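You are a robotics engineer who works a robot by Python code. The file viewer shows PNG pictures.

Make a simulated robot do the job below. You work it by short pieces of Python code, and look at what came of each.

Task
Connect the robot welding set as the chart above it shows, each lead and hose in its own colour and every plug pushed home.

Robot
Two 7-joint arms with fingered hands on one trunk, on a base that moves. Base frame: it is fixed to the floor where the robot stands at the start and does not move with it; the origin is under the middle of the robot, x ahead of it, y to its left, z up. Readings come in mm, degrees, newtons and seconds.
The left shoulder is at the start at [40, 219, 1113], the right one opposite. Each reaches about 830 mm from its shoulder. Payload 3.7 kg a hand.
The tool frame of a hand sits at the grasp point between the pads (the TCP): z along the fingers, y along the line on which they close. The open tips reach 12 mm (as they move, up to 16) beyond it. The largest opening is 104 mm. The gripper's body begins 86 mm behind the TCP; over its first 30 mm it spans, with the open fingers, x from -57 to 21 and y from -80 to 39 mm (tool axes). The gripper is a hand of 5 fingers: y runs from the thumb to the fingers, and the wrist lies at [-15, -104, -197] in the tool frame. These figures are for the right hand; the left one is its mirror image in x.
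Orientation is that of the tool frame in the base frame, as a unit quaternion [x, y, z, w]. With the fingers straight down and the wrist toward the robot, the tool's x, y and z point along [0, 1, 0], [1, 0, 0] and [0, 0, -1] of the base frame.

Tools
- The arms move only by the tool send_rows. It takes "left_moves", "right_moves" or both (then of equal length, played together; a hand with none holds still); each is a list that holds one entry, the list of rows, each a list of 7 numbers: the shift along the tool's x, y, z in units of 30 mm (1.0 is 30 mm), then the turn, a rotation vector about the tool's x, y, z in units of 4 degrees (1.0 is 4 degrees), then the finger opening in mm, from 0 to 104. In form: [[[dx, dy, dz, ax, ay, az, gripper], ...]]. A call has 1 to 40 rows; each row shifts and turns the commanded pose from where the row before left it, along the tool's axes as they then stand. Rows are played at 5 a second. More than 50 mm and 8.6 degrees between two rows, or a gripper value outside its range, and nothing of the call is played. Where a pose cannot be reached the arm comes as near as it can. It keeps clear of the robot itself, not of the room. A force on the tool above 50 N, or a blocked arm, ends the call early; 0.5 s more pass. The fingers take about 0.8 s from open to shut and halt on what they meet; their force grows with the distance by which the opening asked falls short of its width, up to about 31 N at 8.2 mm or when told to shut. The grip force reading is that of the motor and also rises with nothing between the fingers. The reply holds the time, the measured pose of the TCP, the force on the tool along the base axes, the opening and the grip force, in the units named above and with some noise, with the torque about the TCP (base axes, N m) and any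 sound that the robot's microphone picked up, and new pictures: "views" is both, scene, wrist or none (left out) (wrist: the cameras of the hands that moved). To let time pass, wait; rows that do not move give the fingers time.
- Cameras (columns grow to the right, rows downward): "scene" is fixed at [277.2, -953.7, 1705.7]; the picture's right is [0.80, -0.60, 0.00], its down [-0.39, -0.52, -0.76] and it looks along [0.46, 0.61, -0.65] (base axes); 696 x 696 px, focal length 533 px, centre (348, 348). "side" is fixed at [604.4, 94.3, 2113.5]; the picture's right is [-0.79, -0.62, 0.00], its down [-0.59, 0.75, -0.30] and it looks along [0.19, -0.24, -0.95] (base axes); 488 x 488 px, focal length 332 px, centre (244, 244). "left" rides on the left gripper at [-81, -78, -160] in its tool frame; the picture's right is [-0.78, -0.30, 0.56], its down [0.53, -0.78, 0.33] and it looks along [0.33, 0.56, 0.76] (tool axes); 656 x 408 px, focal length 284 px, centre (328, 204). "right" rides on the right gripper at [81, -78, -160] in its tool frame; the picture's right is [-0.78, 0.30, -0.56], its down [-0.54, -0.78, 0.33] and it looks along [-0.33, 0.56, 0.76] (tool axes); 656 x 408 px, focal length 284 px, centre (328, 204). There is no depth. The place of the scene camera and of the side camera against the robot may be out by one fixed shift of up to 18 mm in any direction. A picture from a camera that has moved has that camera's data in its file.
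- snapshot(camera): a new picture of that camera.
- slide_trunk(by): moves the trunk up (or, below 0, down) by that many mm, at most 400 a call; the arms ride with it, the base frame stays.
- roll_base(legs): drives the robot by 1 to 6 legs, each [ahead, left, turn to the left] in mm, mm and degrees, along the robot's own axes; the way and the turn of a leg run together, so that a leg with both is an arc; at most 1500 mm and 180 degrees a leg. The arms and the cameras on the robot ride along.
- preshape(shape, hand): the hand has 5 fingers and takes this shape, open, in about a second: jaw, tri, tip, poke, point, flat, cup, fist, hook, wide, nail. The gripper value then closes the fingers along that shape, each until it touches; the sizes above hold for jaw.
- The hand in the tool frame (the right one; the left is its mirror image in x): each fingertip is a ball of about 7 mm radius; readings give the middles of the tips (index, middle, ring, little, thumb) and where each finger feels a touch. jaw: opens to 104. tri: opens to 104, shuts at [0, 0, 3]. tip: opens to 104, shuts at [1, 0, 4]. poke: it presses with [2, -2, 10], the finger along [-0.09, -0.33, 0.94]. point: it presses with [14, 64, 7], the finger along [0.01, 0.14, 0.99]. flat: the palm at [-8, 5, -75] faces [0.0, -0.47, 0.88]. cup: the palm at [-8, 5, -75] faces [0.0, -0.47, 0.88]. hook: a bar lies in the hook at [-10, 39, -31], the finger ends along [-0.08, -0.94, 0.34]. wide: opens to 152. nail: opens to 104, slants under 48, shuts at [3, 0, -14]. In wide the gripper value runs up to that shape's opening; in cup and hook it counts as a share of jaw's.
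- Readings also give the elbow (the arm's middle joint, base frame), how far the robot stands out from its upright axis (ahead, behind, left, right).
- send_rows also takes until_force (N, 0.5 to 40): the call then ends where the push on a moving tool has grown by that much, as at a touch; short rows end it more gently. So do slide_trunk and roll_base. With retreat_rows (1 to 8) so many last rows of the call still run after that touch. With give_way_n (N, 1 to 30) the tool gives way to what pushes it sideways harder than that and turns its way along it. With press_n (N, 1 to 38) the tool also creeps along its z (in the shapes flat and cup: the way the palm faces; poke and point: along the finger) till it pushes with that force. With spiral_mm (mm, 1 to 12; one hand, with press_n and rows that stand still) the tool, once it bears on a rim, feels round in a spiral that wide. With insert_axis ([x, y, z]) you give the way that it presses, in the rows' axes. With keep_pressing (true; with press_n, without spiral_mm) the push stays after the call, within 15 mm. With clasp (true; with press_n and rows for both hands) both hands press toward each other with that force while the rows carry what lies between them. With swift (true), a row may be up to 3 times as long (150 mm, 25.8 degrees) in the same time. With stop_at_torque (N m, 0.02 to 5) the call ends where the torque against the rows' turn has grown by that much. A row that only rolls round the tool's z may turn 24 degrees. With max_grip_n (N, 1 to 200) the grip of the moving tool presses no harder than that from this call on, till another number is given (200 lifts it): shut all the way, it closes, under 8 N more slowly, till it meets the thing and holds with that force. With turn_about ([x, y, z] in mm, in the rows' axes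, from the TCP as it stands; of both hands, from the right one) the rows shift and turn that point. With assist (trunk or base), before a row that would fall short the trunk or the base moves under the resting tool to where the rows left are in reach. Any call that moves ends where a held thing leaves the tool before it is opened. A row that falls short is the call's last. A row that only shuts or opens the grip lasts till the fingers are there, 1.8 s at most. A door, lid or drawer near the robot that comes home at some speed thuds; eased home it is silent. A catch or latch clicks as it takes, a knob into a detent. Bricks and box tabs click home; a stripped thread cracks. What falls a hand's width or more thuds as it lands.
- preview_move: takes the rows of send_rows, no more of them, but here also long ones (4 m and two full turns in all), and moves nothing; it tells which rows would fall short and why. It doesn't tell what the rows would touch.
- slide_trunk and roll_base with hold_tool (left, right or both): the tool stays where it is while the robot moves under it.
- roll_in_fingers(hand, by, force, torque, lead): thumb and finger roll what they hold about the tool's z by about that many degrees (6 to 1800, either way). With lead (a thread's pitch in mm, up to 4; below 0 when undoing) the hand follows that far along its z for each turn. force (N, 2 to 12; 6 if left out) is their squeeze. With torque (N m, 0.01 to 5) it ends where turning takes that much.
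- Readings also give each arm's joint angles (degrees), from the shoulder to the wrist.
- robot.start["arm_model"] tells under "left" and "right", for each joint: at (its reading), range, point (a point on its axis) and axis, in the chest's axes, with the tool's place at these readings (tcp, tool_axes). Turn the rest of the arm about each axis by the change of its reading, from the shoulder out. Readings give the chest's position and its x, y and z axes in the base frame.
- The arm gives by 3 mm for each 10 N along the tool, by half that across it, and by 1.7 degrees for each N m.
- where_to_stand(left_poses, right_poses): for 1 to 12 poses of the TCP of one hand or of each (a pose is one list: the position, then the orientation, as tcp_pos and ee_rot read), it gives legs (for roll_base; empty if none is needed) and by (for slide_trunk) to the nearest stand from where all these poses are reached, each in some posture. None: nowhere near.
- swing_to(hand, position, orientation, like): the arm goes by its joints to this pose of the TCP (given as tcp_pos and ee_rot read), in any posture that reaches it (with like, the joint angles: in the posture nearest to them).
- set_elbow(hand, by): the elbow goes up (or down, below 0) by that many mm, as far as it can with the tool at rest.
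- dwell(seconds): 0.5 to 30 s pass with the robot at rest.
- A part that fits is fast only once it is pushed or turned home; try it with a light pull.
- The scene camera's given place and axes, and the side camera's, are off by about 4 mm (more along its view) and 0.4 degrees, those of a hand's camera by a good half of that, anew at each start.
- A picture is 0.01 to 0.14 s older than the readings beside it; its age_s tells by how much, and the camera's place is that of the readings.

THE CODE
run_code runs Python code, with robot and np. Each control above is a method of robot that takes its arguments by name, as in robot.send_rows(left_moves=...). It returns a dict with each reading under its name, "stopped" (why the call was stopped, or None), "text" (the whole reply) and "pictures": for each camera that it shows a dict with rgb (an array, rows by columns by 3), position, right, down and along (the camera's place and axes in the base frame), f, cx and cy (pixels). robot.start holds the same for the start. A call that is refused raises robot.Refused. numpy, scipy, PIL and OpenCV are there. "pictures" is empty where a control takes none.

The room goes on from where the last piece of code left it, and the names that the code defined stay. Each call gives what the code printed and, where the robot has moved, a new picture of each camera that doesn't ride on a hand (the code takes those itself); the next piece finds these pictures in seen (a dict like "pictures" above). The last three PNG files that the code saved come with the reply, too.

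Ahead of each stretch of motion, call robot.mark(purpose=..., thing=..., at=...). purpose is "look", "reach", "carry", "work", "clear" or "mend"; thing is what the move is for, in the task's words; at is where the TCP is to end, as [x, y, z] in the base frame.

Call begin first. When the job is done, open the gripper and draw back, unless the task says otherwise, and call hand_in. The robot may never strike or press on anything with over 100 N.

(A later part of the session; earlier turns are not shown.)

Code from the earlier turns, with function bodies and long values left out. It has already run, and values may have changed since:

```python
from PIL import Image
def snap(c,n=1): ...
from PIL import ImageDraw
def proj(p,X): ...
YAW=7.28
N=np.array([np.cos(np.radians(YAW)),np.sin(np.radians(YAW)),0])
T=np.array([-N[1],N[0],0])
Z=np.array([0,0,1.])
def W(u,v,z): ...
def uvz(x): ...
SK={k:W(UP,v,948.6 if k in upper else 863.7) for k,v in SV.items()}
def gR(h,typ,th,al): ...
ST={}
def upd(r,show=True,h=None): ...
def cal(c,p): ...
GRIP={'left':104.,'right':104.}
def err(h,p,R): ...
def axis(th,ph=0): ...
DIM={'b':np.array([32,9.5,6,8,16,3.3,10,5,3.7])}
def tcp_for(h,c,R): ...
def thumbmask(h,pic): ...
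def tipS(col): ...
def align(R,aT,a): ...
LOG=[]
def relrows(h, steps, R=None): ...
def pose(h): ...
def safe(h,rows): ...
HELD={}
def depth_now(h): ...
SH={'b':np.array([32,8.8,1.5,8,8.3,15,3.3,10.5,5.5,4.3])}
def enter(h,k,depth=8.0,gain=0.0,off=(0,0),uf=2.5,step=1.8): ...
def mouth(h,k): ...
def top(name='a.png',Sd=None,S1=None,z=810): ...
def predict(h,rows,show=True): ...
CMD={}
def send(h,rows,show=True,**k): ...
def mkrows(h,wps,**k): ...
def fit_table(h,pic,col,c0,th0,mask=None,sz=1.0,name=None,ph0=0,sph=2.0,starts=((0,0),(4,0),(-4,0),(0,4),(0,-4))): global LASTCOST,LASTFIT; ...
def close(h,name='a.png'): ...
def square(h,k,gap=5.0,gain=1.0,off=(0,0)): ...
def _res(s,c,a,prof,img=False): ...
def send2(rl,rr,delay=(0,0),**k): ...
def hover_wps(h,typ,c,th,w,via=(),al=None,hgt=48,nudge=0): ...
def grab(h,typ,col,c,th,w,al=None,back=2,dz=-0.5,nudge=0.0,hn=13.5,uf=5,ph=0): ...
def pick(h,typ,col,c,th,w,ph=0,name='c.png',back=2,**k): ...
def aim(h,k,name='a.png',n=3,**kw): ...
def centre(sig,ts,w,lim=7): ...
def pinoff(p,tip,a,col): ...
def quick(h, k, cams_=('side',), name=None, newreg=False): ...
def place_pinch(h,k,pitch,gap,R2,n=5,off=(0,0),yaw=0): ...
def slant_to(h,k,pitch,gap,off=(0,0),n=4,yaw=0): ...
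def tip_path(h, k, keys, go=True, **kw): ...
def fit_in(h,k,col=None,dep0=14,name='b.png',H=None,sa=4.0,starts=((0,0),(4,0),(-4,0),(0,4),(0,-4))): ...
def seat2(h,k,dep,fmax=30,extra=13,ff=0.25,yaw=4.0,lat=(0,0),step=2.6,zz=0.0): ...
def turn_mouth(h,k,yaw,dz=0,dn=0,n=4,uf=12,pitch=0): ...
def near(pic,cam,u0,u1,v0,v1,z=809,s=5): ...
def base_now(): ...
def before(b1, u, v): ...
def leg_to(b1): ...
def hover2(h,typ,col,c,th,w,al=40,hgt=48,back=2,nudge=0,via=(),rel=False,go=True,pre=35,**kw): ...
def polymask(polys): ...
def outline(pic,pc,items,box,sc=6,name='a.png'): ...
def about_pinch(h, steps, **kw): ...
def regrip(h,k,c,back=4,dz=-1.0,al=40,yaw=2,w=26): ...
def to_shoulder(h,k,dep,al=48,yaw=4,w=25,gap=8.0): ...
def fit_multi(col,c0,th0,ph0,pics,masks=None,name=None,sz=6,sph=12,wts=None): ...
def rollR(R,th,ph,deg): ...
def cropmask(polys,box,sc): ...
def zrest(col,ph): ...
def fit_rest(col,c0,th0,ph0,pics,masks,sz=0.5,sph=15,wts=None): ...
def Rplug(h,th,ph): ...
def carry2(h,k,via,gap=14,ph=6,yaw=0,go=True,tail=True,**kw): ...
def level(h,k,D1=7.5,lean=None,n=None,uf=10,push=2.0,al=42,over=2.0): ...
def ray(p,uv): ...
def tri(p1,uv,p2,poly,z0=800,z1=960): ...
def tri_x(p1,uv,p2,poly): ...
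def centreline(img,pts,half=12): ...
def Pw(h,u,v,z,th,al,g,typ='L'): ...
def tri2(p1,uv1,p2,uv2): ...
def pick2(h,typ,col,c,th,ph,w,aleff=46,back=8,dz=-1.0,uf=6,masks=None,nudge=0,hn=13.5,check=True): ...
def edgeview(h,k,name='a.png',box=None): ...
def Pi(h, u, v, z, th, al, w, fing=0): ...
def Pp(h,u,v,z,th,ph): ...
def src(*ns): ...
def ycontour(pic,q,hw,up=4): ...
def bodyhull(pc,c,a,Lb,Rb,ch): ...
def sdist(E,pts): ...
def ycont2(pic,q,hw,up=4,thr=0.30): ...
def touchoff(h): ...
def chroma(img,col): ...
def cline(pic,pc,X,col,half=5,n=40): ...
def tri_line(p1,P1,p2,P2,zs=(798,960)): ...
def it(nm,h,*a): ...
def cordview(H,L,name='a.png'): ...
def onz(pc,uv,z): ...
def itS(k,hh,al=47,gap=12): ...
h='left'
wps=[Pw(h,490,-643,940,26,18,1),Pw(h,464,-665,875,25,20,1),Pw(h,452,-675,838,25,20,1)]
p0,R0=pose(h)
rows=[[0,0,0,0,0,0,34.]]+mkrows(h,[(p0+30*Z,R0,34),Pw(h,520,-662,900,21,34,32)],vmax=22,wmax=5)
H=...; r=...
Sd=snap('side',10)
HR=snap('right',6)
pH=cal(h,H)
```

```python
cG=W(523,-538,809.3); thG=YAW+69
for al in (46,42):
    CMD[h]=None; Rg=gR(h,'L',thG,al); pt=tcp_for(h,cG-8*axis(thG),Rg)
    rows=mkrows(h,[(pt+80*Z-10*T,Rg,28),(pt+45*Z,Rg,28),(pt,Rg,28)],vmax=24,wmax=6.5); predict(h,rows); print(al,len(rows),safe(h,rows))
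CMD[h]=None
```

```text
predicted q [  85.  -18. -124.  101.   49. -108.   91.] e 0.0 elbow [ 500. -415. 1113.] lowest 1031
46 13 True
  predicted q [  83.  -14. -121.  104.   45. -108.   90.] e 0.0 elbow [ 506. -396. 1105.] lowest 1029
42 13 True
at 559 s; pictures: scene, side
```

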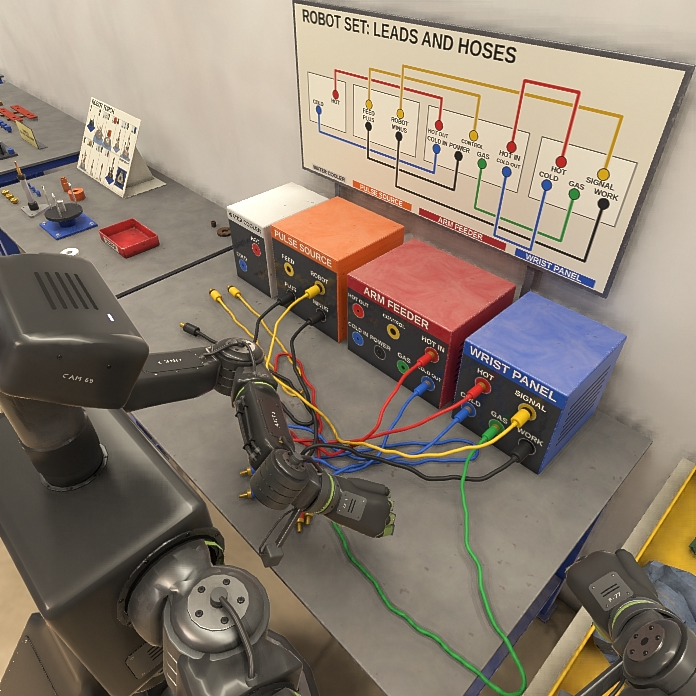

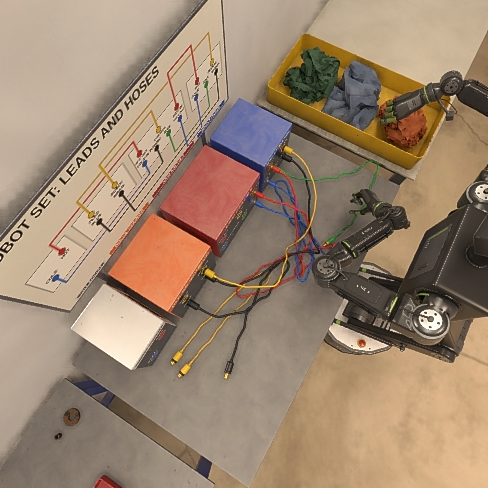

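```python
H=hover2(h,'L','g',cG,thG,28,al=45,hgt=42,back=8,pre=32,vmax=24,wmax=6.5)
if H is not None:
    pH=cal(h,H)
    cG,thG=fit_table(h,H,'g',cG,thG,mask=thumbmask(h,H),sz=1,sph=4,starts=((0,0),(3,0),(-3,0)))
    q=proj(pH,cG).astype(int); b=np.array((q[0]-60,q[1]-60,q[0]+60,q[1]+60)); outline(H,pH,[(cG,axis(thG,0),SH['g'])],b,6,'a.png')
    Image.fromarray(H['rgb']).save('b.png')
```

```text
predicted q [  89.  -15. -118.  106.   51. -112.   89.] e 0.0 elbow [ 506. -403. 1136.] lowest 1029
t 561.6 stopped: None
  left uvz [ 518.8  -547.56  852.2 ] F [ 0.16 -0.32  0.3 ] w 28.1 g 0.1 q [85.8, -13.7, -115.9, 107.0, 47.5, -114.8, 86.5] elb [ 506. -392. 1117.]
  | left joints allow a turn about the tool's z of: [160.0, -10.0]
  table: c [ 586.69 -460.06  809.38] uv [ 523.66 -530.69  809.38] th 74.8 pitch 0.0 cost 0.71
at 562 s; pictures: scene, side, a.png, b.png
```

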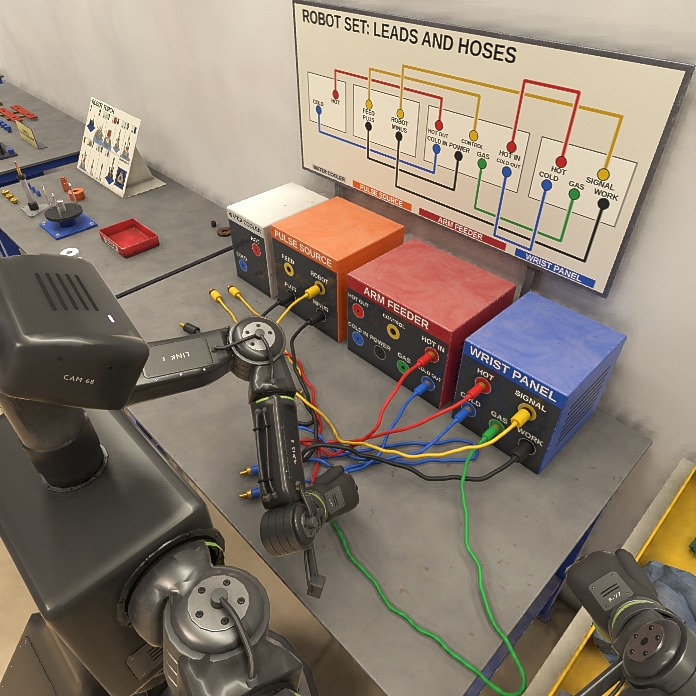

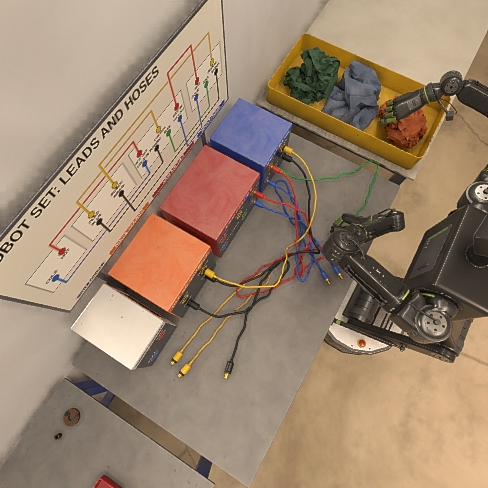

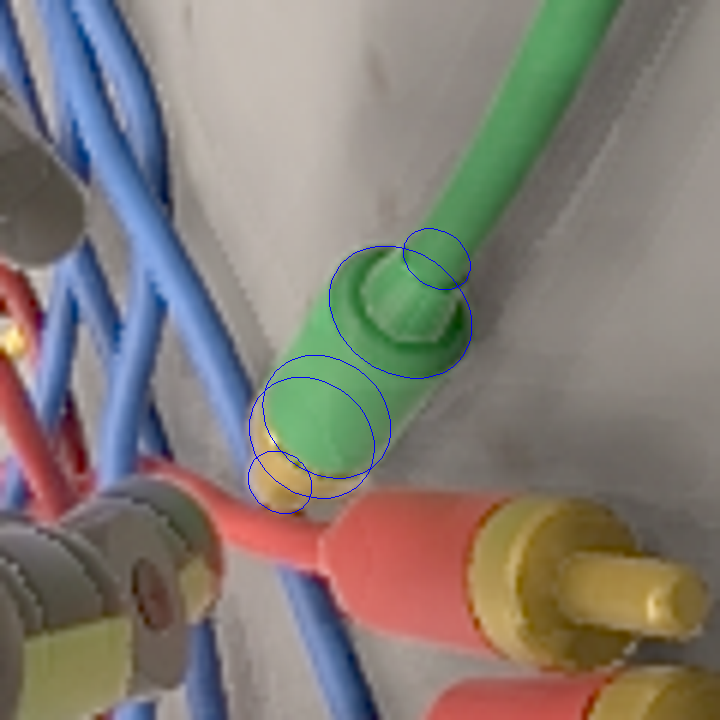

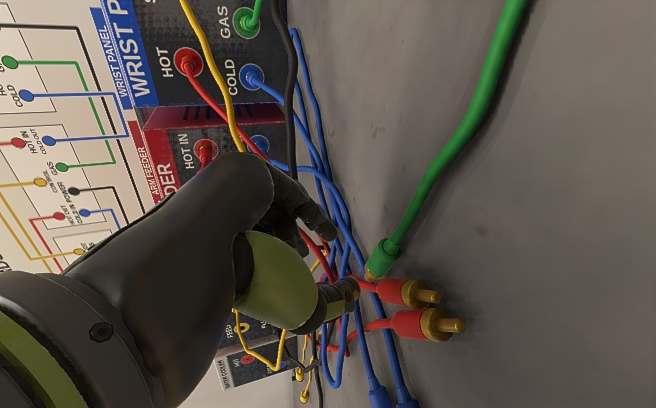

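```python
cR2,thR2=fit_table(h,H,'r',W(492,-520,809),YAW-140,mask=thumbmask(h,H),sz=1,sph=4,starts=((0,0),(4,0),(-4,0),(0,5),(0,-5)))
cR1,thR1=fit_table(h,H,'r',W(474,-512,809),YAW-135,mask=thumbmask(h,H),sz=1,sph=4,starts=((0,0),(4,0),(-4,0),(0,5),(0,-5)))
q=proj(pH,cR2).astype(int); b=np.array((q[0]-70,q[1]-60,q[0]+70,q[1]+60)); outline(H,pH,[(cG,axis(thG,0),SH['g']),(cR2,axis(thR2,0),SH['r']),(cR1,axis(thR1,0),SH['r'])],b,6,'a.png')
print(SH['r'])
a=axis(thG); y=-axis(thG+90)
for back in (8,10):
  for yy in (16,18,21):
    tp=cG-back*a-yy*y; d_=tp-cR2; aR=axis(thR2); s=d_@aR; print(back,yy,'thumb along red %.1f dist %.1f'%(s,np.linalg.norm(d_-s*aR)))
```

```text
table: c [ 560.19 -452.72  809.42] uv [ 498.31 -520.06  809.42] th -131.9 pitch -6.9 cost 1.02
  table: c [ 535.87 -451.14  810.03] uv [ 474.38 -515.41  810.03] th -122.7 pitch -7.9 cost 1.06
[32.7   9.    2.25  7.    9.05 16.2   3.3  10.6   5.77  3.96]
8 16 thumb along red 2.1 dist 13.9
8 18 thumb along red 3.0 dist 12.1
8 21 thumb along red 4.4 dist 9.5
10 16 thumb along red 3.9 dist 14.8
10 18 thumb along red 4.8 dist 13.0
10 21 thumb along red 6.2 dist 10.4
at 562 s; pictures: a.png
```

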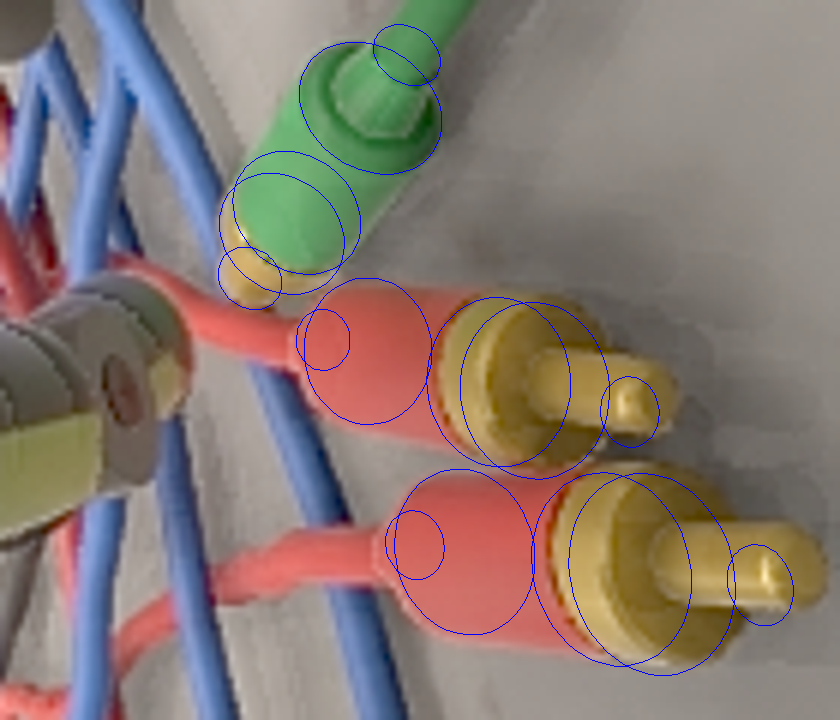

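```python
w=26; Rg=gR(h,'L',thG,45); y=Rg[:,1]; a=axis(thG)
def tip_rel(c,a):
    p,R=pose(h); t=np.array(ST[h+'_fingertips']); y=R[:,1]; out=[]
    for i in (0,4): d_=p+R@t[i]-c; out.append([round(float(d_@a),1),round(float(d_@y),1),round(float(d_[2]),1)])
    return out
tgt=cG-9.5*a+4.3*y; tgt[2]=809.2; pt=tcp_for(h,tgt,Rg); CMD[h]=None
rows=mkrows(h,[(pt+15*Z,Rg,w)],vmax=8,ease=1)
if safe(h,rows):
    r=send(h,rows,until_force=4); err(h,pt+15*Z,Rg); H=snap(h,4); pH=cal(h,H)
    c2,th2=fit_table(h,H,'g',cG,thG,mask=thumbmask(h,H),sz=1,sph=4,starts=((0,0),(3,0),(-3,0)))
    print('index,thumb rel plug',tip_rel(c2,axis(th2)))
    q=proj(pH,c2).astype(int); b=np.array((q[0]-60,q[1]-60,q[0]+60,q[1]+60)); outline(H,pH,[(c2,axis(th2,0),SH['g'])],b,6,'a.png')
```

```text
t 563.3 stopped: None
  left uvz [ 523.74 -542.04  827.8 ] F [ 0.52  0.14 -0.3 ] w 26.6 g 0.0 q [79.5, -10.8, -116.7, 105.8, 38.8, -114.9, 82.6] elb [ 506. -379. 1085.]
  | left joints allow a turn about the tool's z of: [160.0, -20.0]
  err uvz [-0.05  0.21  0.47] rot [ 0.04 -0.14 -0.22]
  table: c [ 586.97 -458.81  809.37] uv [ 524.1  -529.49  809.37] th 74.6 pitch 0.4 cost 0.53
index,thumb rel plug [[-9.2, 25.9, 14.5], [-10.5, -16.5, 15.2]]
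at 563 s; pictures: scene, side, a.png
```

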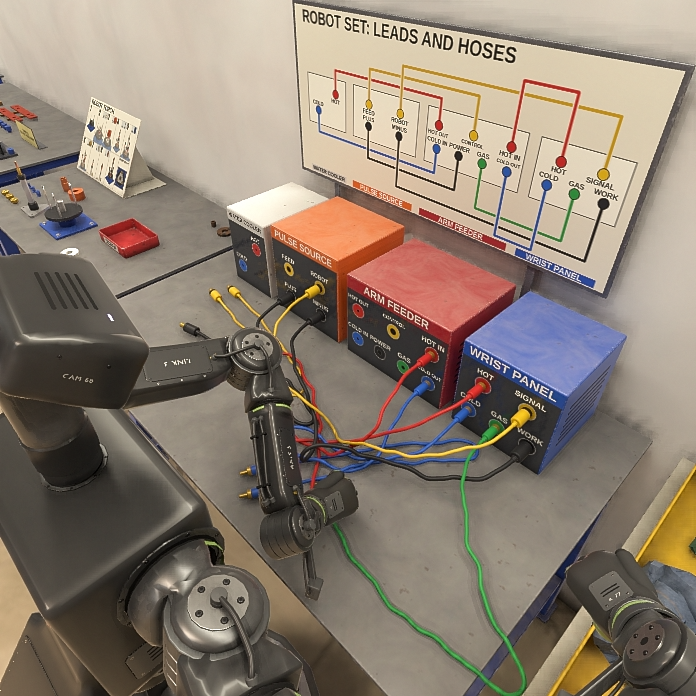

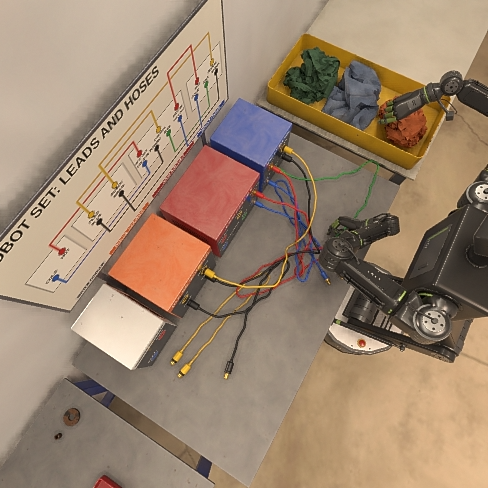

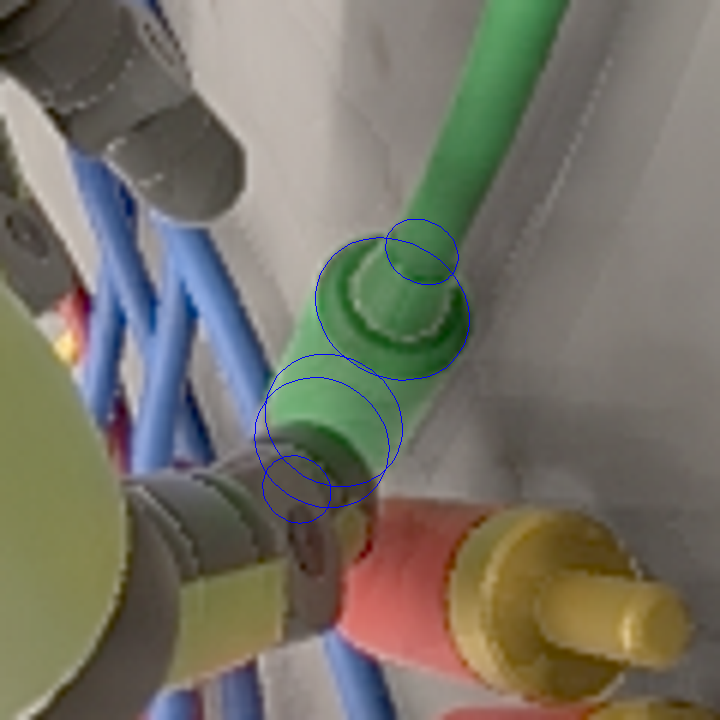

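```python
cG,thG=c2,th2; a=axis(thG)
dl=-15.0*Z+0.8*y+1.0*a
r=send(h,relrows(h,[dl*0.3,dl*0.3,dl*0.25,dl*0.15]),until_force=6)
H=snap(h,4); pH=cal(h,H); LOG.append(('open g',H,dict(ST)))
c2,th2=fit_table(h,H,'g',cG,thG,mask=thumbmask(h,H),sz=1,sph=4,starts=((0,0),(3,0),(-3,0)))
print('index,thumb rel plug',tip_rel(c2,axis(th2)))
q=proj(pH,c2).astype(int); b=np.array((q[0]-60,q[1]-60,q[0]+60,q[1]+60)); outline(H,pH,[(c2,axis(th2,0),SH['g'])],b,6,'a.png')
```

```text
t 564.4 stopped: None
  left uvz [ 526.14 -542.14  810.6 ] F [ 0.46 -1.17  0.1 ] w 26.6 g 0.0 q [76.4, -10.0, -116.9, 104.2, 35.2, -114.9, 81.0] elb [ 503. -373. 1066.]
  | left joints allow a turn about the tool's z of: [160.0, -20.0]
  table: c [ 591.39 -455.85  809.13] uv [ 528.86 -527.12  809.13] th 76.5 pitch 1.0 cost 0.65
index,thumb rel plug [[-11.9, 24.6, -1.1], [-11.9, -17.8, -0.4]]
at 564 s; pictures: scene, side, a.png
```

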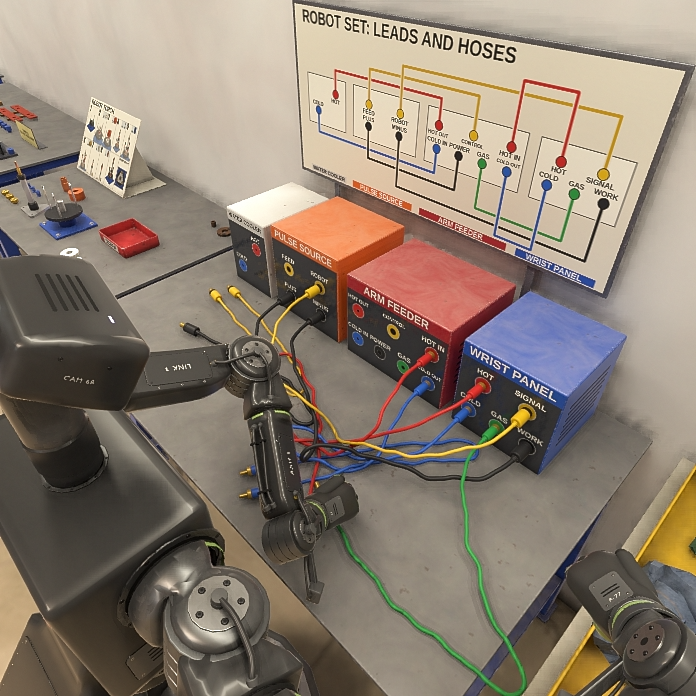

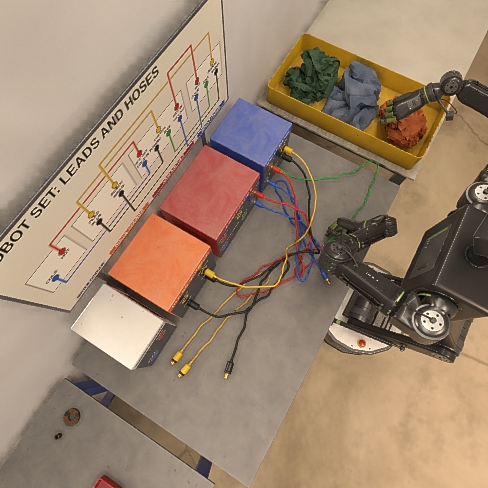

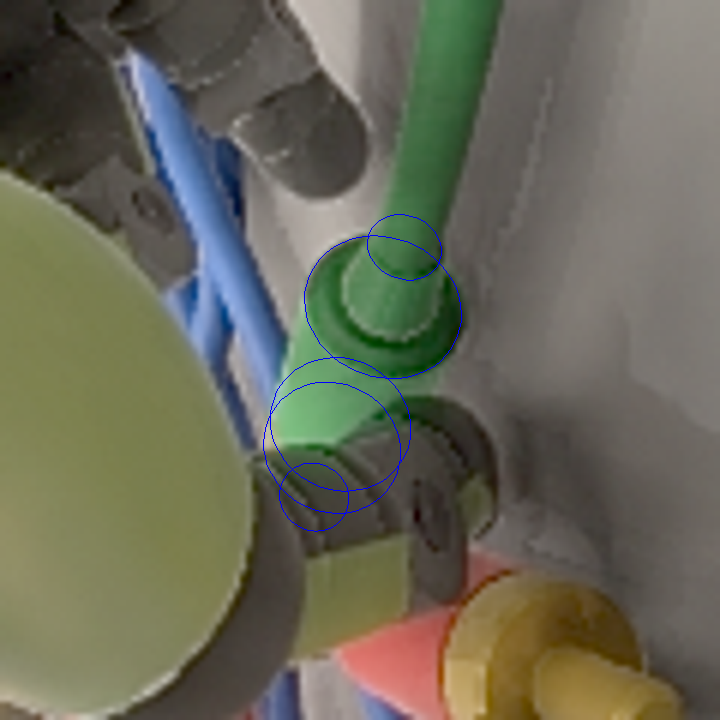

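```python
cG,thG=c2,th2; a=axis(thG); k='fGAS'
r=send(h,relrows(h,[3.0*a+0.6*Z-1.0*y]),show=False)
p,R=pose(h); cT=R.T@(cG-p); cT[1]=0; HELD[h]=dict(col='g',typ='L',cT=cT,cT0=cT,aT=R.T@axis(thG),al=45)
ok=close(h,'a.png')
print(ST['left_touch'])
```

```text
closed w 8.1 g 31.1 F [0.1, -0.3, -0.2] touch [[-0.7, 7.7, 4.5], None, None, None, [2.2, -8.9, 2.4]] tips [[-1.2, 11.2, 4.0], [2.6, -13.3, 1.4]]
  held: yaw 65.5 pitch 2.1 cost 0.74 | tool c [ 5.97 -0.61  7.81] a [0.731, 0.034, 0.681] pinch s=-7.3 off [ 0.11 -0.19 -0.11]
  hold ok: True
[[-0.7, 7.7, 4.5], None, None, None, [2.2, -8.9, 2.4]]
at 566 s; pictures: scene, side, a.png
```

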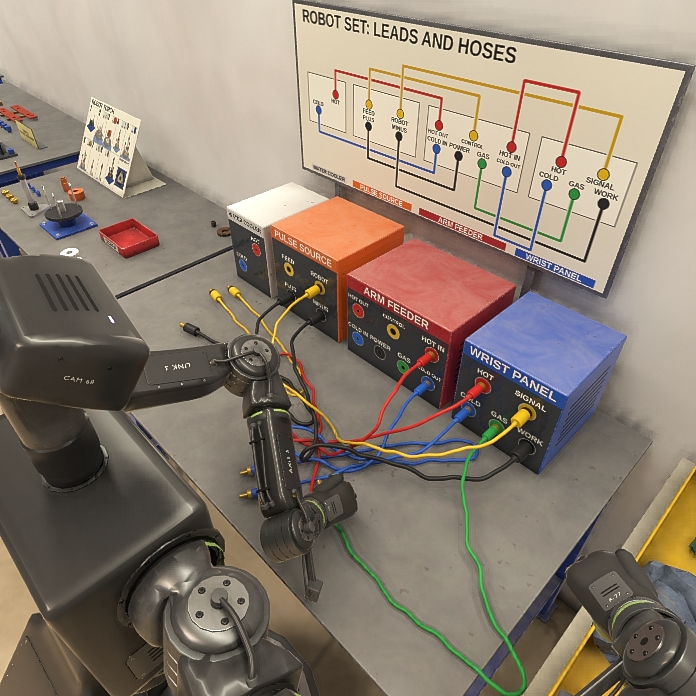

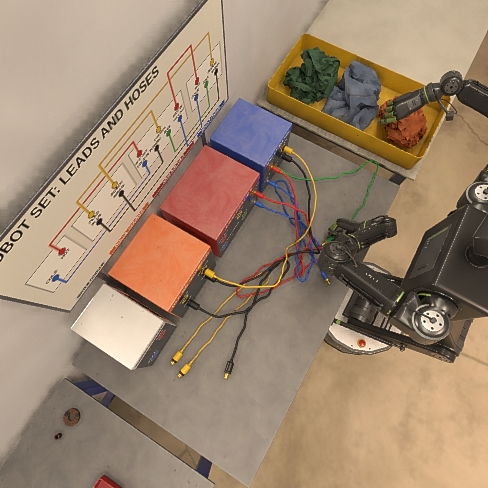

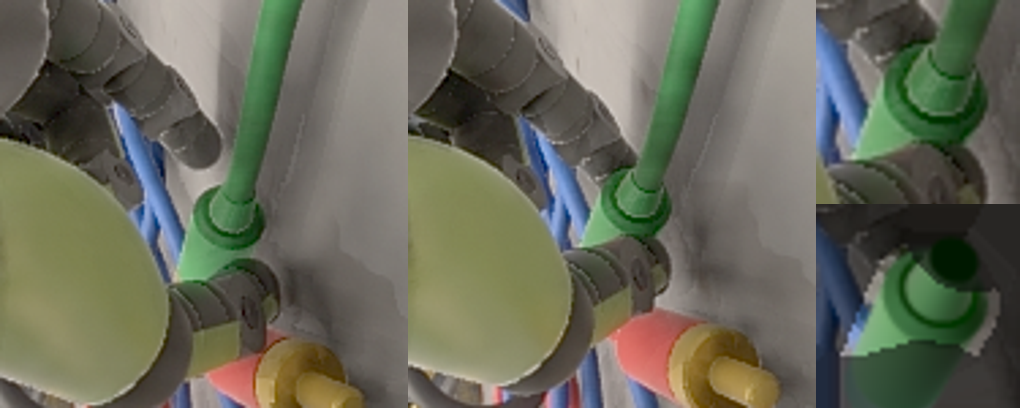

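```python
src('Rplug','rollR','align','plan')
print({k_:uvz(SK[k_]).round(1).tolist() for k_ in ('fGAS','HOTIN','POWER','CONTROL','COLDIN','HOTOUT','COLDOUT')})
```

```text
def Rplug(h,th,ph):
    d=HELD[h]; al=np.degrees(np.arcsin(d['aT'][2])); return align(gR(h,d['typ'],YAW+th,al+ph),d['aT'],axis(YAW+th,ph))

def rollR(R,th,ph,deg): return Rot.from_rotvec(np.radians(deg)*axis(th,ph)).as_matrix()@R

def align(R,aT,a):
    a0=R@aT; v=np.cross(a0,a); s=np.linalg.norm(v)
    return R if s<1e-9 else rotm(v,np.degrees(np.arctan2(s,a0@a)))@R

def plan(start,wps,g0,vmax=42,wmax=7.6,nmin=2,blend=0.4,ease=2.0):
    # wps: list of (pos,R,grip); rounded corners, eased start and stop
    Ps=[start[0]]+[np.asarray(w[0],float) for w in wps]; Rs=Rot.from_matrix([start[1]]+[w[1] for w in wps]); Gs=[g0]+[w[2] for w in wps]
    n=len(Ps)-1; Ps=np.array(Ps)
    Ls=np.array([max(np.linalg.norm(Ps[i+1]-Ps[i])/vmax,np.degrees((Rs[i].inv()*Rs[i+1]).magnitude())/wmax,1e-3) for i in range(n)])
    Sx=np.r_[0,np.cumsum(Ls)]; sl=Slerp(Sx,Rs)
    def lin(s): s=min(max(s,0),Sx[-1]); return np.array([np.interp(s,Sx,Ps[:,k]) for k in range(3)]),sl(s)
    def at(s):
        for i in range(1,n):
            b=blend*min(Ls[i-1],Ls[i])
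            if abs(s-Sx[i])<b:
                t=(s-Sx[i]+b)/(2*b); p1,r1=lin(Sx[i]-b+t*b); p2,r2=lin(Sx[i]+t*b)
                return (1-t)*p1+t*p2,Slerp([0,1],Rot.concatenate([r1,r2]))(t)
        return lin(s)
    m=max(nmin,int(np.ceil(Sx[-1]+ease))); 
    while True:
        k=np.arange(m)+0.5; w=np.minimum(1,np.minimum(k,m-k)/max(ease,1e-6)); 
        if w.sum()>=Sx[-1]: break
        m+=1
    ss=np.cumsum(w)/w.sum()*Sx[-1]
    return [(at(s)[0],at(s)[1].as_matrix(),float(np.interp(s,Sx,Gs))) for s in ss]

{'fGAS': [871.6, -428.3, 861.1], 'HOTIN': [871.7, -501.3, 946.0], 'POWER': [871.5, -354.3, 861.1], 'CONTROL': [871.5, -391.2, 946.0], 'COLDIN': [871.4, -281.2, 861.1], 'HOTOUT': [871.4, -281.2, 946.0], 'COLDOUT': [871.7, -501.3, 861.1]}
at 566 s; pictures: none, as the robot has not moved
```

```python
def Rplug(h,th,ph):
    d=HELD[h]; al=np.degrees(np.arcsin(d['aT'][2])); R_=align(gR(h,d['typ'],YAW+th,al+ph),d['aT'],axis(YAW+th,ph))
    return rollR(R_,YAW+th,ph,d.get('roll',0)*max(0,1-abs(th)/50))
HELD[h]['roll']=-10
via=[(545,-528,880,58,0),(610,-455,945,28,0),(715,-412,905,4,0),(775,-424,868,0,0)]
r=carry2(h,k,via=via,ph=0,gap=16,vmax=26,wmax=6.5)
if r is not None:
    e=quick(h,k,cams_=('side','scene'),name='a.png',newreg=True); print(ST['left_touch'])
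    H=edgeview(h,k,'b.png')
```

```text
predicted q [  89.   34. -118.   79.    0.    6.   42.] e 0.0 elbow [ 478. -139. 1134.] lowest 1086
  rows 21
t 570.9 stopped: None
  left uvz [ 805.26 -427.99  858.9 ] F [-0.57 -0.53 -0.1 ] w 8.1 g 31.3 q [89.1, 34.1, -119.0, 79.2, 12.7, 5.1, 30.7] elb [ 477. -139. 1136.]
  | left_touch: [[-1.5, 8.0, 4.7], -, -, -, [-0.8, -8.0, 3.3]]
  | left joints allow a turn about the tool's z of: [250.0, -130.0]
  err uvz [-1.1   1.87 -2.91] rot [-0.02  0.13  0.34]
  scores {'POWER': 0.64, 'CONTROL': 0.51, 'fGAS': 0.3, 'HOTIN': 0.11, 'COLDOUT': 0.3, 'wHOT': 0.74, 'wCOLD': 0.7, 'wGAS': 0.37, 'SIGNAL': 0.52, 'WORK': 0.34}
  reg ['POWER', 'CONTROL', 'wHOT', 'wCOLD', 'SIGNAL'] [-0.54  2.88  0.15] [-0.06 -0.12 -0.14] sd [0.4 0.1 0.3] rms 0.06
  tip-socket [-18.52   4.68  -3.62] yaw 6.0 pitch -0.2 cost 0.63 alpha 42 aT [ 0.74 -0.06  0.67] pin res [(0.1, 41), (-0.0, 61)]
[[-1.5, 8.0, 4.7], None, None, None, [-0.8, -8.0, 3.3]]
at 571 s; pictures: scene, side, a.png, b.png
```

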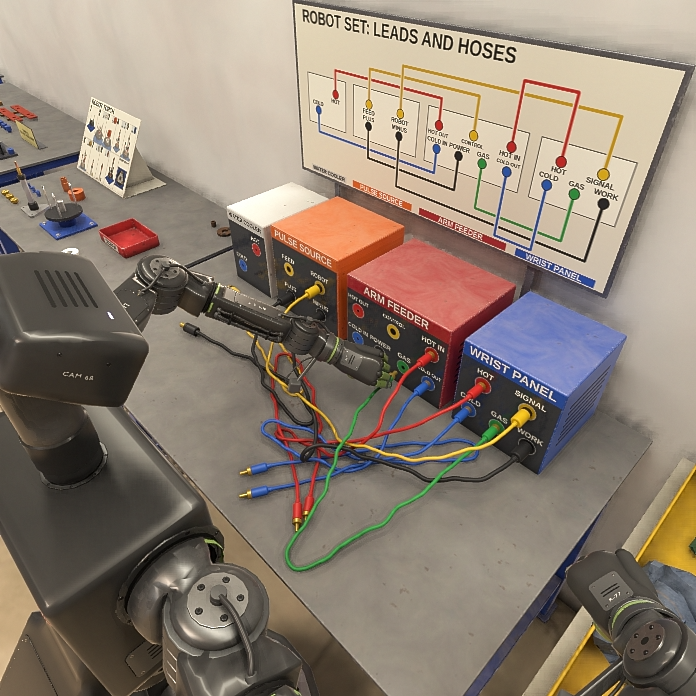

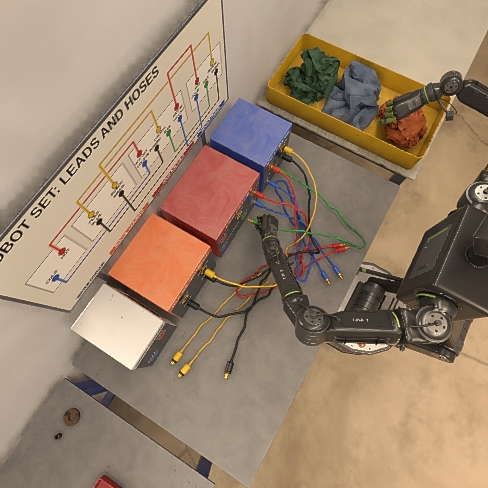

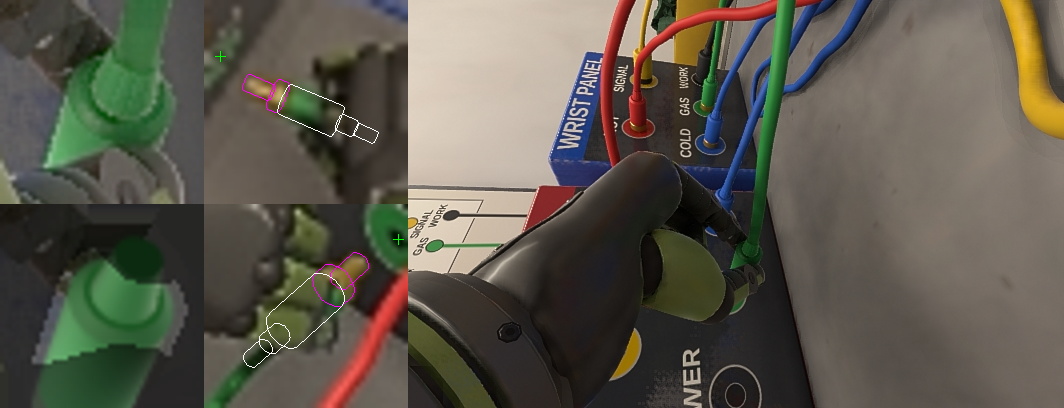

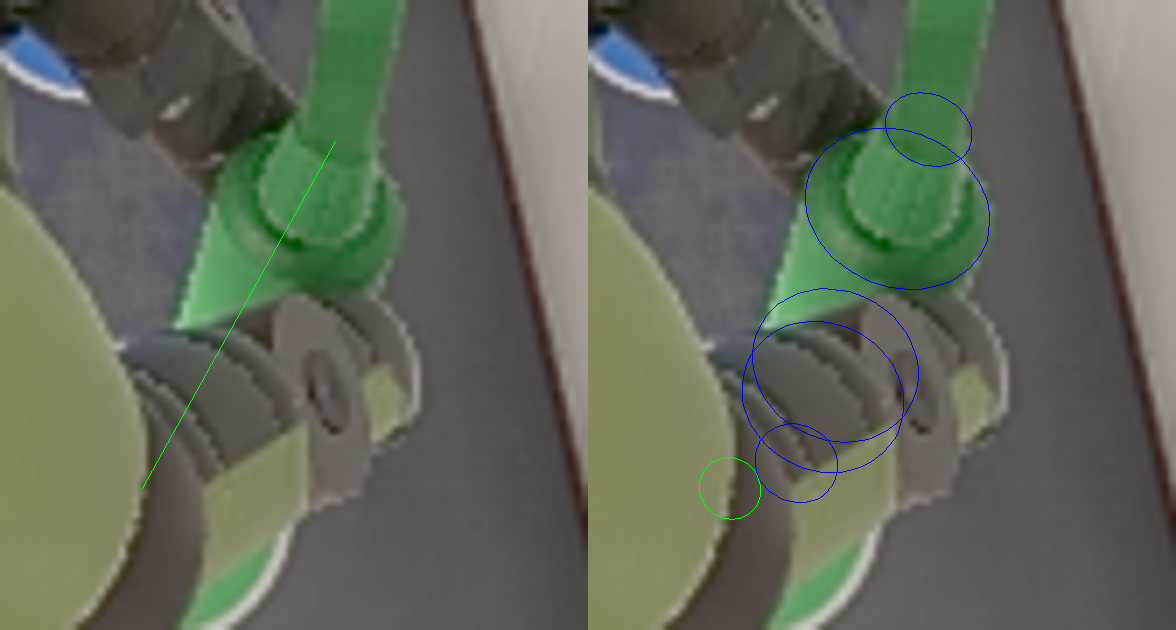

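```python
r=square(h,k,gap=5); print(r['stopped'],uvz(np.array(r['left_contact_force'])),r['left_joint angles'],r.get('left_touch'))
e=quick(h,k,cams_=('side','scene'),name='a.png',newreg=True)
H=edgeview(h,k,'b.png')
```

```text
None [-0.32 -0.16  0.  ] [89.3, 31.6, -120.2, 70.7, 8.2, 16.9, 33.9] [[-1.4, 8.3, 4.5], None, None, None, [-1.0, -8.4, 3.7]]
  scores {'POWER': 0.62, 'CONTROL': 0.52, 'fGAS': 0.38, 'HOTIN': 0.09, 'COLDOUT': 0.38, 'wHOT': 0.72, 'wCOLD': 0.68, 'wGAS': 0.33, 'SIGNAL': 0.47, 'WORK': 0.29}
  reg ['POWER', 'CONTROL', 'wHOT', 'wCOLD', 'SIGNAL'] [0.35 2.36 0.45] [-0.12 -0.14 -0.04] sd [0.4 0.1 0.2] rms 0.06
  tip-socket [-5.36  1.9   0.62] yaw 1.7 pitch 0.7 cost 0.57 alpha 41 aT [ 0.75 -0.09  0.65] pin res [(-0.1, 37), (0.2, 46)]
at 573 s; pictures: scene, side, a.png, b.png
```

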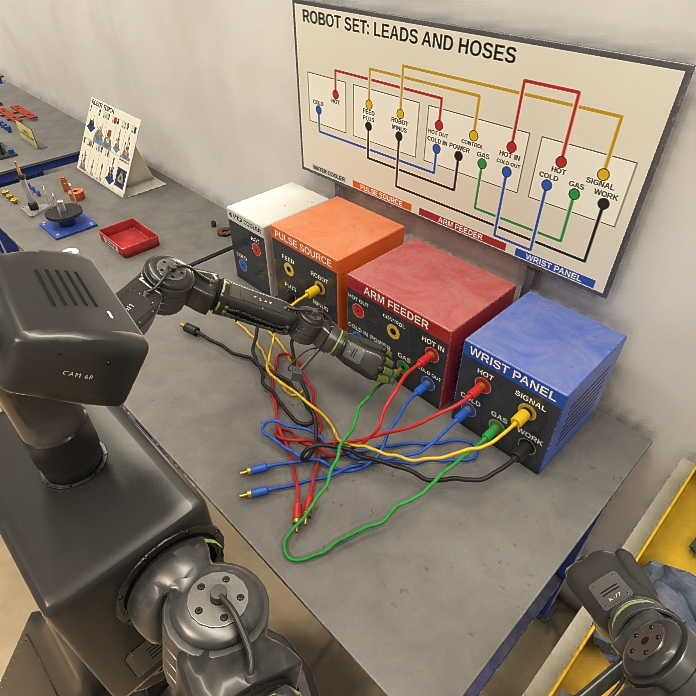

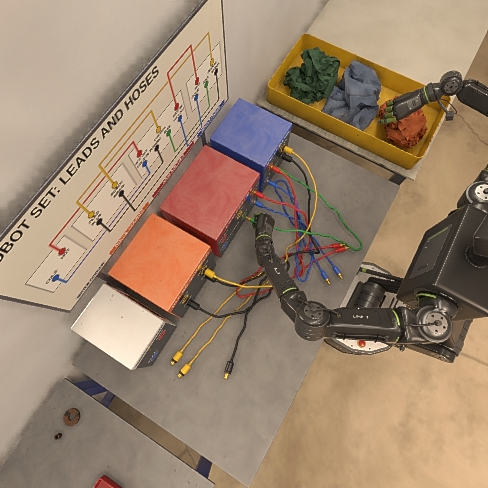

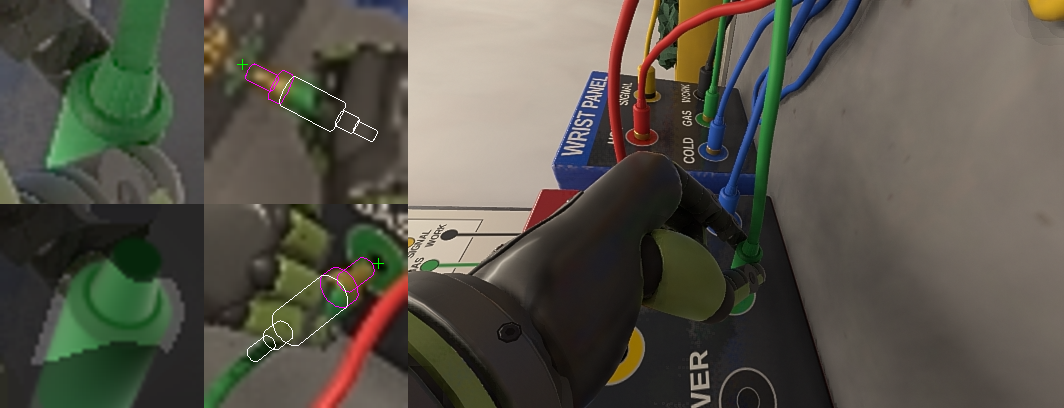

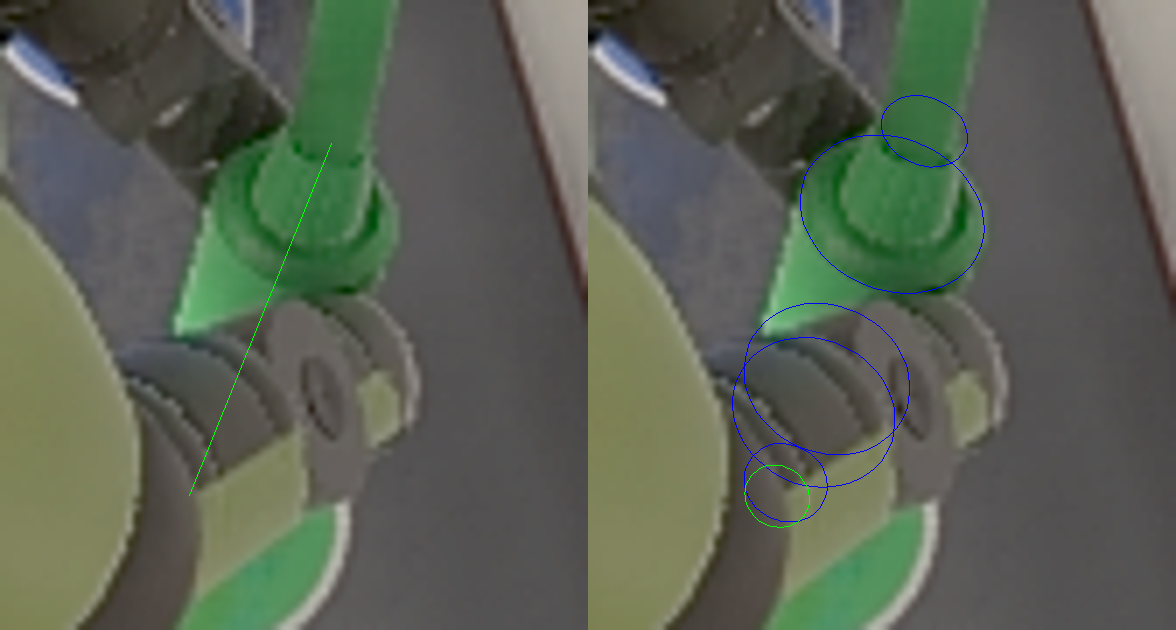

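```python
r,dep=enter(h,k,depth=9,off=(0,0),uf=2.8)
mouth(h,k)
x,c,a=fit_in(h,k,dep0=max(dep-1,2),starts=((0,0),))
```

```text
t 574.3 stopped: stopped in row 6 (left hand): the force on the tool changed by as much as was asked; the commanded pose now lies on the row's line, as far along as the tool got
  left uvz [ 823.39 -428.09  862.2 ] F [-2.16  0.48 -0.4 ] w 8.5 g 31.0 q [88.8, 30.4, -120.1, 68.7, 8.3, 17.7, 34.1] elb [ 489. -156. 1137.]
  | left_touch: [[-0.8, 9.1, 4.3], -, -, -, [-1.5, -7.9, 2.1]]
  | left joints allow a turn about the tool's z of: [240.0, -110.0]
  | stopped in row 6 (left hand): the force on the tool changed by as much as was asked; the commanded pose now lies on the row's line, as far along as the tool got
  depth/offset by hand pose [-0.48 -0.65 -1.75]
  F [-2.16  0.48 -0.4 ] moment about mouth [0.029, -0.034, -0.005] tips [[-0.9, 12.2, 4.4], [-1.1, -12.4, 2.4]]
  in socket: depth 2.6 yaw 5.2 pitch 2.8 dv 0.1 dz 0.2 cost 0.62 pinch-centre [-9.11 -0.56 -0.74]
at 574 s; pictures: scene, side, b.png
```

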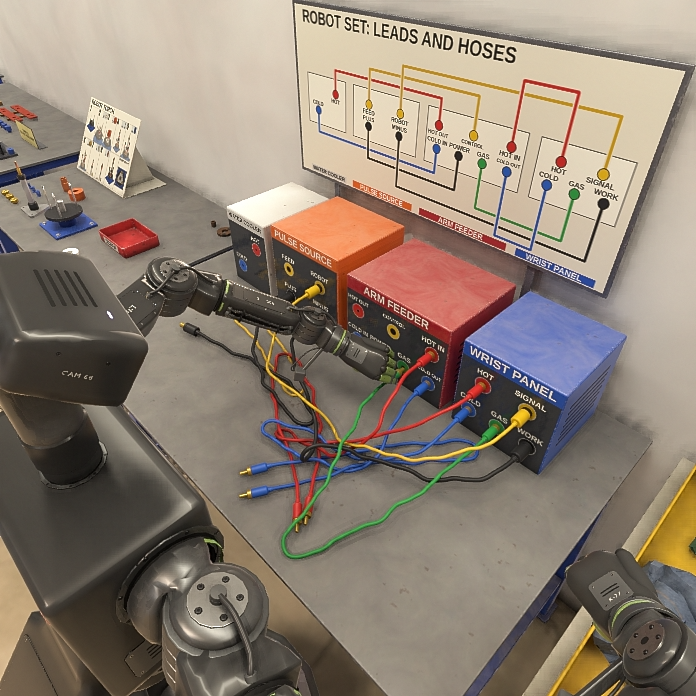

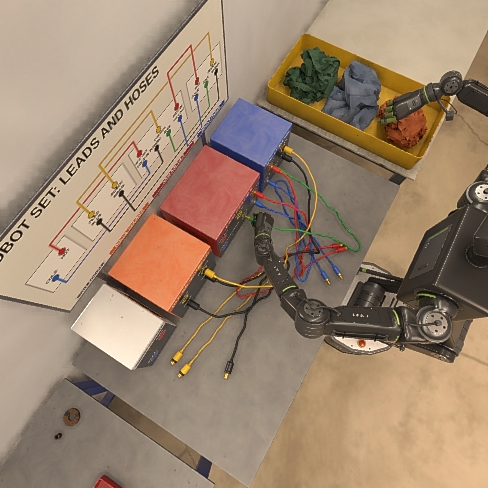

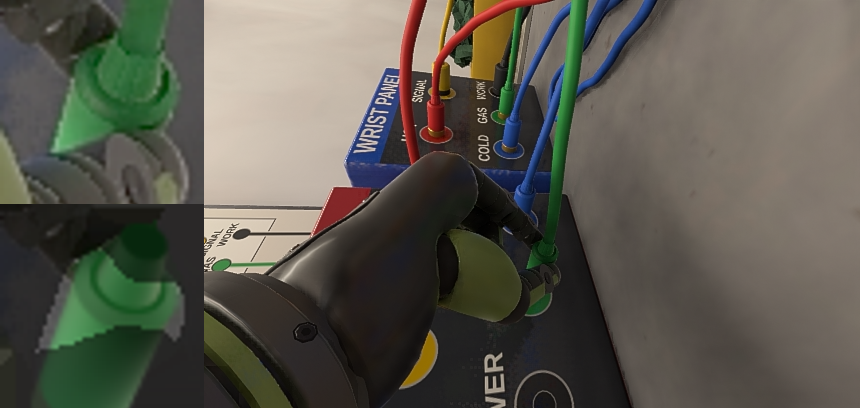

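```python
e=quick(h,k,cams_=('side','scene'),name='a.png',newreg=True)
Sd=snap('side',12); S1=snap('scene',12); ims=[]
for cm,pic,hw in (('side',Sd,9),('scene',S1,16)):
    pc=cal(cm,pic); q=proj(pc,SK[k]-8*N).astype(int); b=np.array((q[0]-hw,q[1]-hw,q[0]+hw,q[1]+hw)); sc=600/(2*hw)
    im=Image.fromarray(pic['rgb']).crop(tuple(b)).resize((600,600),Image.BICUBIC); d_=ImageDraw.Draw(im); t=np.linspace(0,2*np.pi,40)
    for s_ in (0,-16):
        uv=(proj(pc,SK[k]+s_*N+4.8*(np.cos(t)[:,None]*T+np.sin(t)[:,None]*Z))-b[:2])*sc; d_.line([tuple(x) for x in uv],fill=(255,0,255))
    ims.append(np.array(im))
Image.fromarray(np.hstack(ims)).save('b.png')
```

```text
scores {'POWER': 0.6, 'CONTROL': 0.51, 'fGAS': 0.37, 'HOTIN': 0.09, 'COLDOUT': 0.37, 'wHOT': 0.72, 'wCOLD': 0.69, 'wGAS': 0.37, 'SIGNAL': 0.44, 'WORK': 0.3}
  reg ['POWER', 'CONTROL', 'wHOT', 'wCOLD', 'SIGNAL'] [-0.08  2.44 -0.48] [-0.01 -0.1  -0.11] sd [0.3 0.1 0.2] rms 0.06
  tip-socket [ -3.14 -10.36 -24.42] yaw -9.7 pitch -25.2 cost 0.76 alpha 68 aT [0.37 0.02 0.93] pin res [(-0.2, 45), (-2.1, 92)]
at 574 s; pictures: a.png, b.png
```

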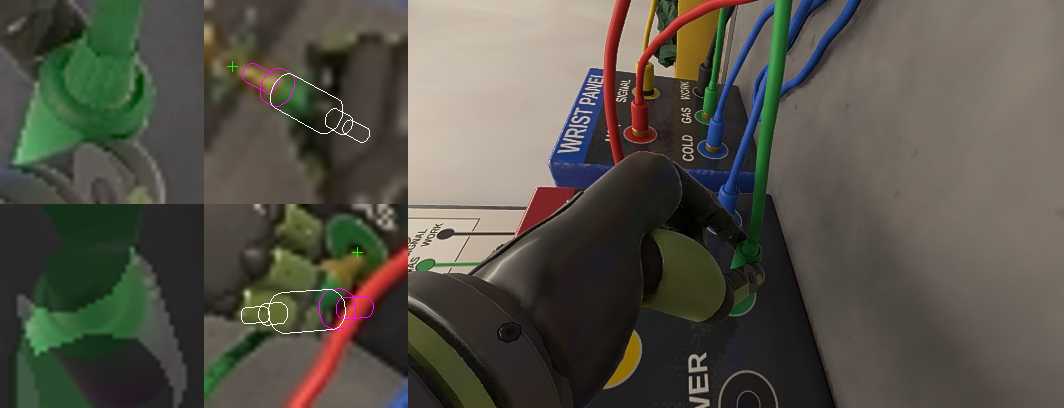

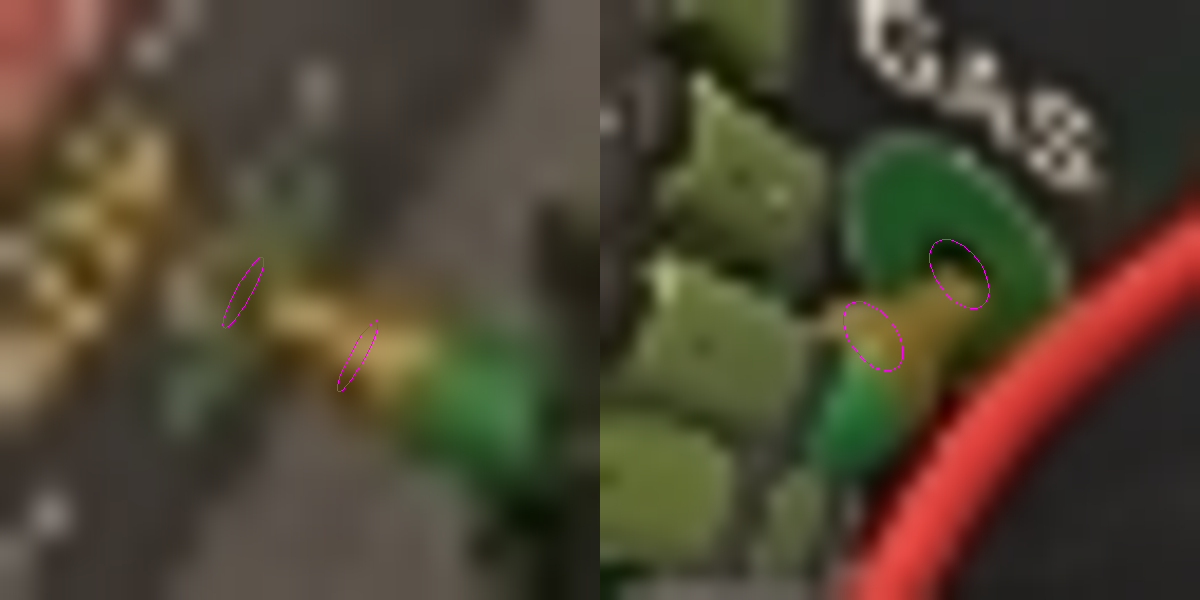

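```python
d=HELD[h]; aT=np.array([0.75,-0.09,0.65]); aT/=np.linalg.norm(aT); d['aT']=aT; d['cT']=d['tipT']-tipS('g')*aT; d['cT0']=d['cT'].copy()
CMD[h]=None
r=about_pinch(h,[(-1.6,0.2,0.5,0,0),(-2.0,1.0,2.3,0,0),(-0.5,1.0,2.3,0,0)],show=False); depth_now(h)
r=send(h,relrows(h,[1.7*N]*5),until_force=3); depth_now(h); mouth(h,k)
def pinview(k,name='b.png',Rp=4.8):
    Sd=snap('side',10); S1=snap('scene',10); ims=[]
    for cm,pic,hw in (('side',Sd,9),('scene',S1,16)):
        pc=cal(cm,pic); q=proj(pc,SK[k]-8*N).astype(int); b=np.array((q[0]-hw,q[1]-hw,q[0]+hw,q[1]+hw)); sc=600/(2*hw)
        im=Image.fromarray(pic['rgb']).crop(tuple(b)).resize((600,600),Image.BICUBIC); d_=ImageDraw.Draw(im); t=np.linspace(0,2*np.pi,40)
        for s_ in (0,-16):
            uv=(proj(pc,SK[k]+s_*N+Rp*(np.cos(t)[:,None]*T+np.sin(t)[:,None]*Z))-b[:2])*sc; d_.line([tuple(x) for x in uv],fill=(255,0,255))
        ims.append(np.array(im))
    Image.fromarray(np.hstack(ims)).save(name)
pinview(k)
```

```text
depth/offset by hand pose [-1.19  1.64  1.79]
t 576.8 stopped: stopped in row 5 (left hand): the force on the tool changed by as much as was asked; the commanded pose now lies on the row's line, as far along as the tool got
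  left uvz [ 828.46 -427.83  865.9 ] F [0.41 0.85 0.  ] w 8.5 g 30.5 q [89.3, 29.9, -120.5, 67.5, 8.2, 18.6, 34.8] elb [ 489. -158. 1139.]
  | left_touch: [[-2.2, 9.0, 4.5], -, -, -, [-1.2, -7.6, 1.8]]
  | left joints allow a turn about the tool's z of: [240.0, -110.0]
  | stopped in row 5 (left hand): the force on the tool changed by as much as was asked; the commanded pose now lies on the row's line, as far along as the tool got
  depth/offset by hand pose [3.82 1.73 3.55]
  F [0.41 0.85 0.  ] moment about mouth [0.005, 0.001, 0.023] tips [[-0.9, 12.2, 4.4], [-1.1, -12.4, 2.4]]
at 577 s; pictures: scene, side, b.png
```

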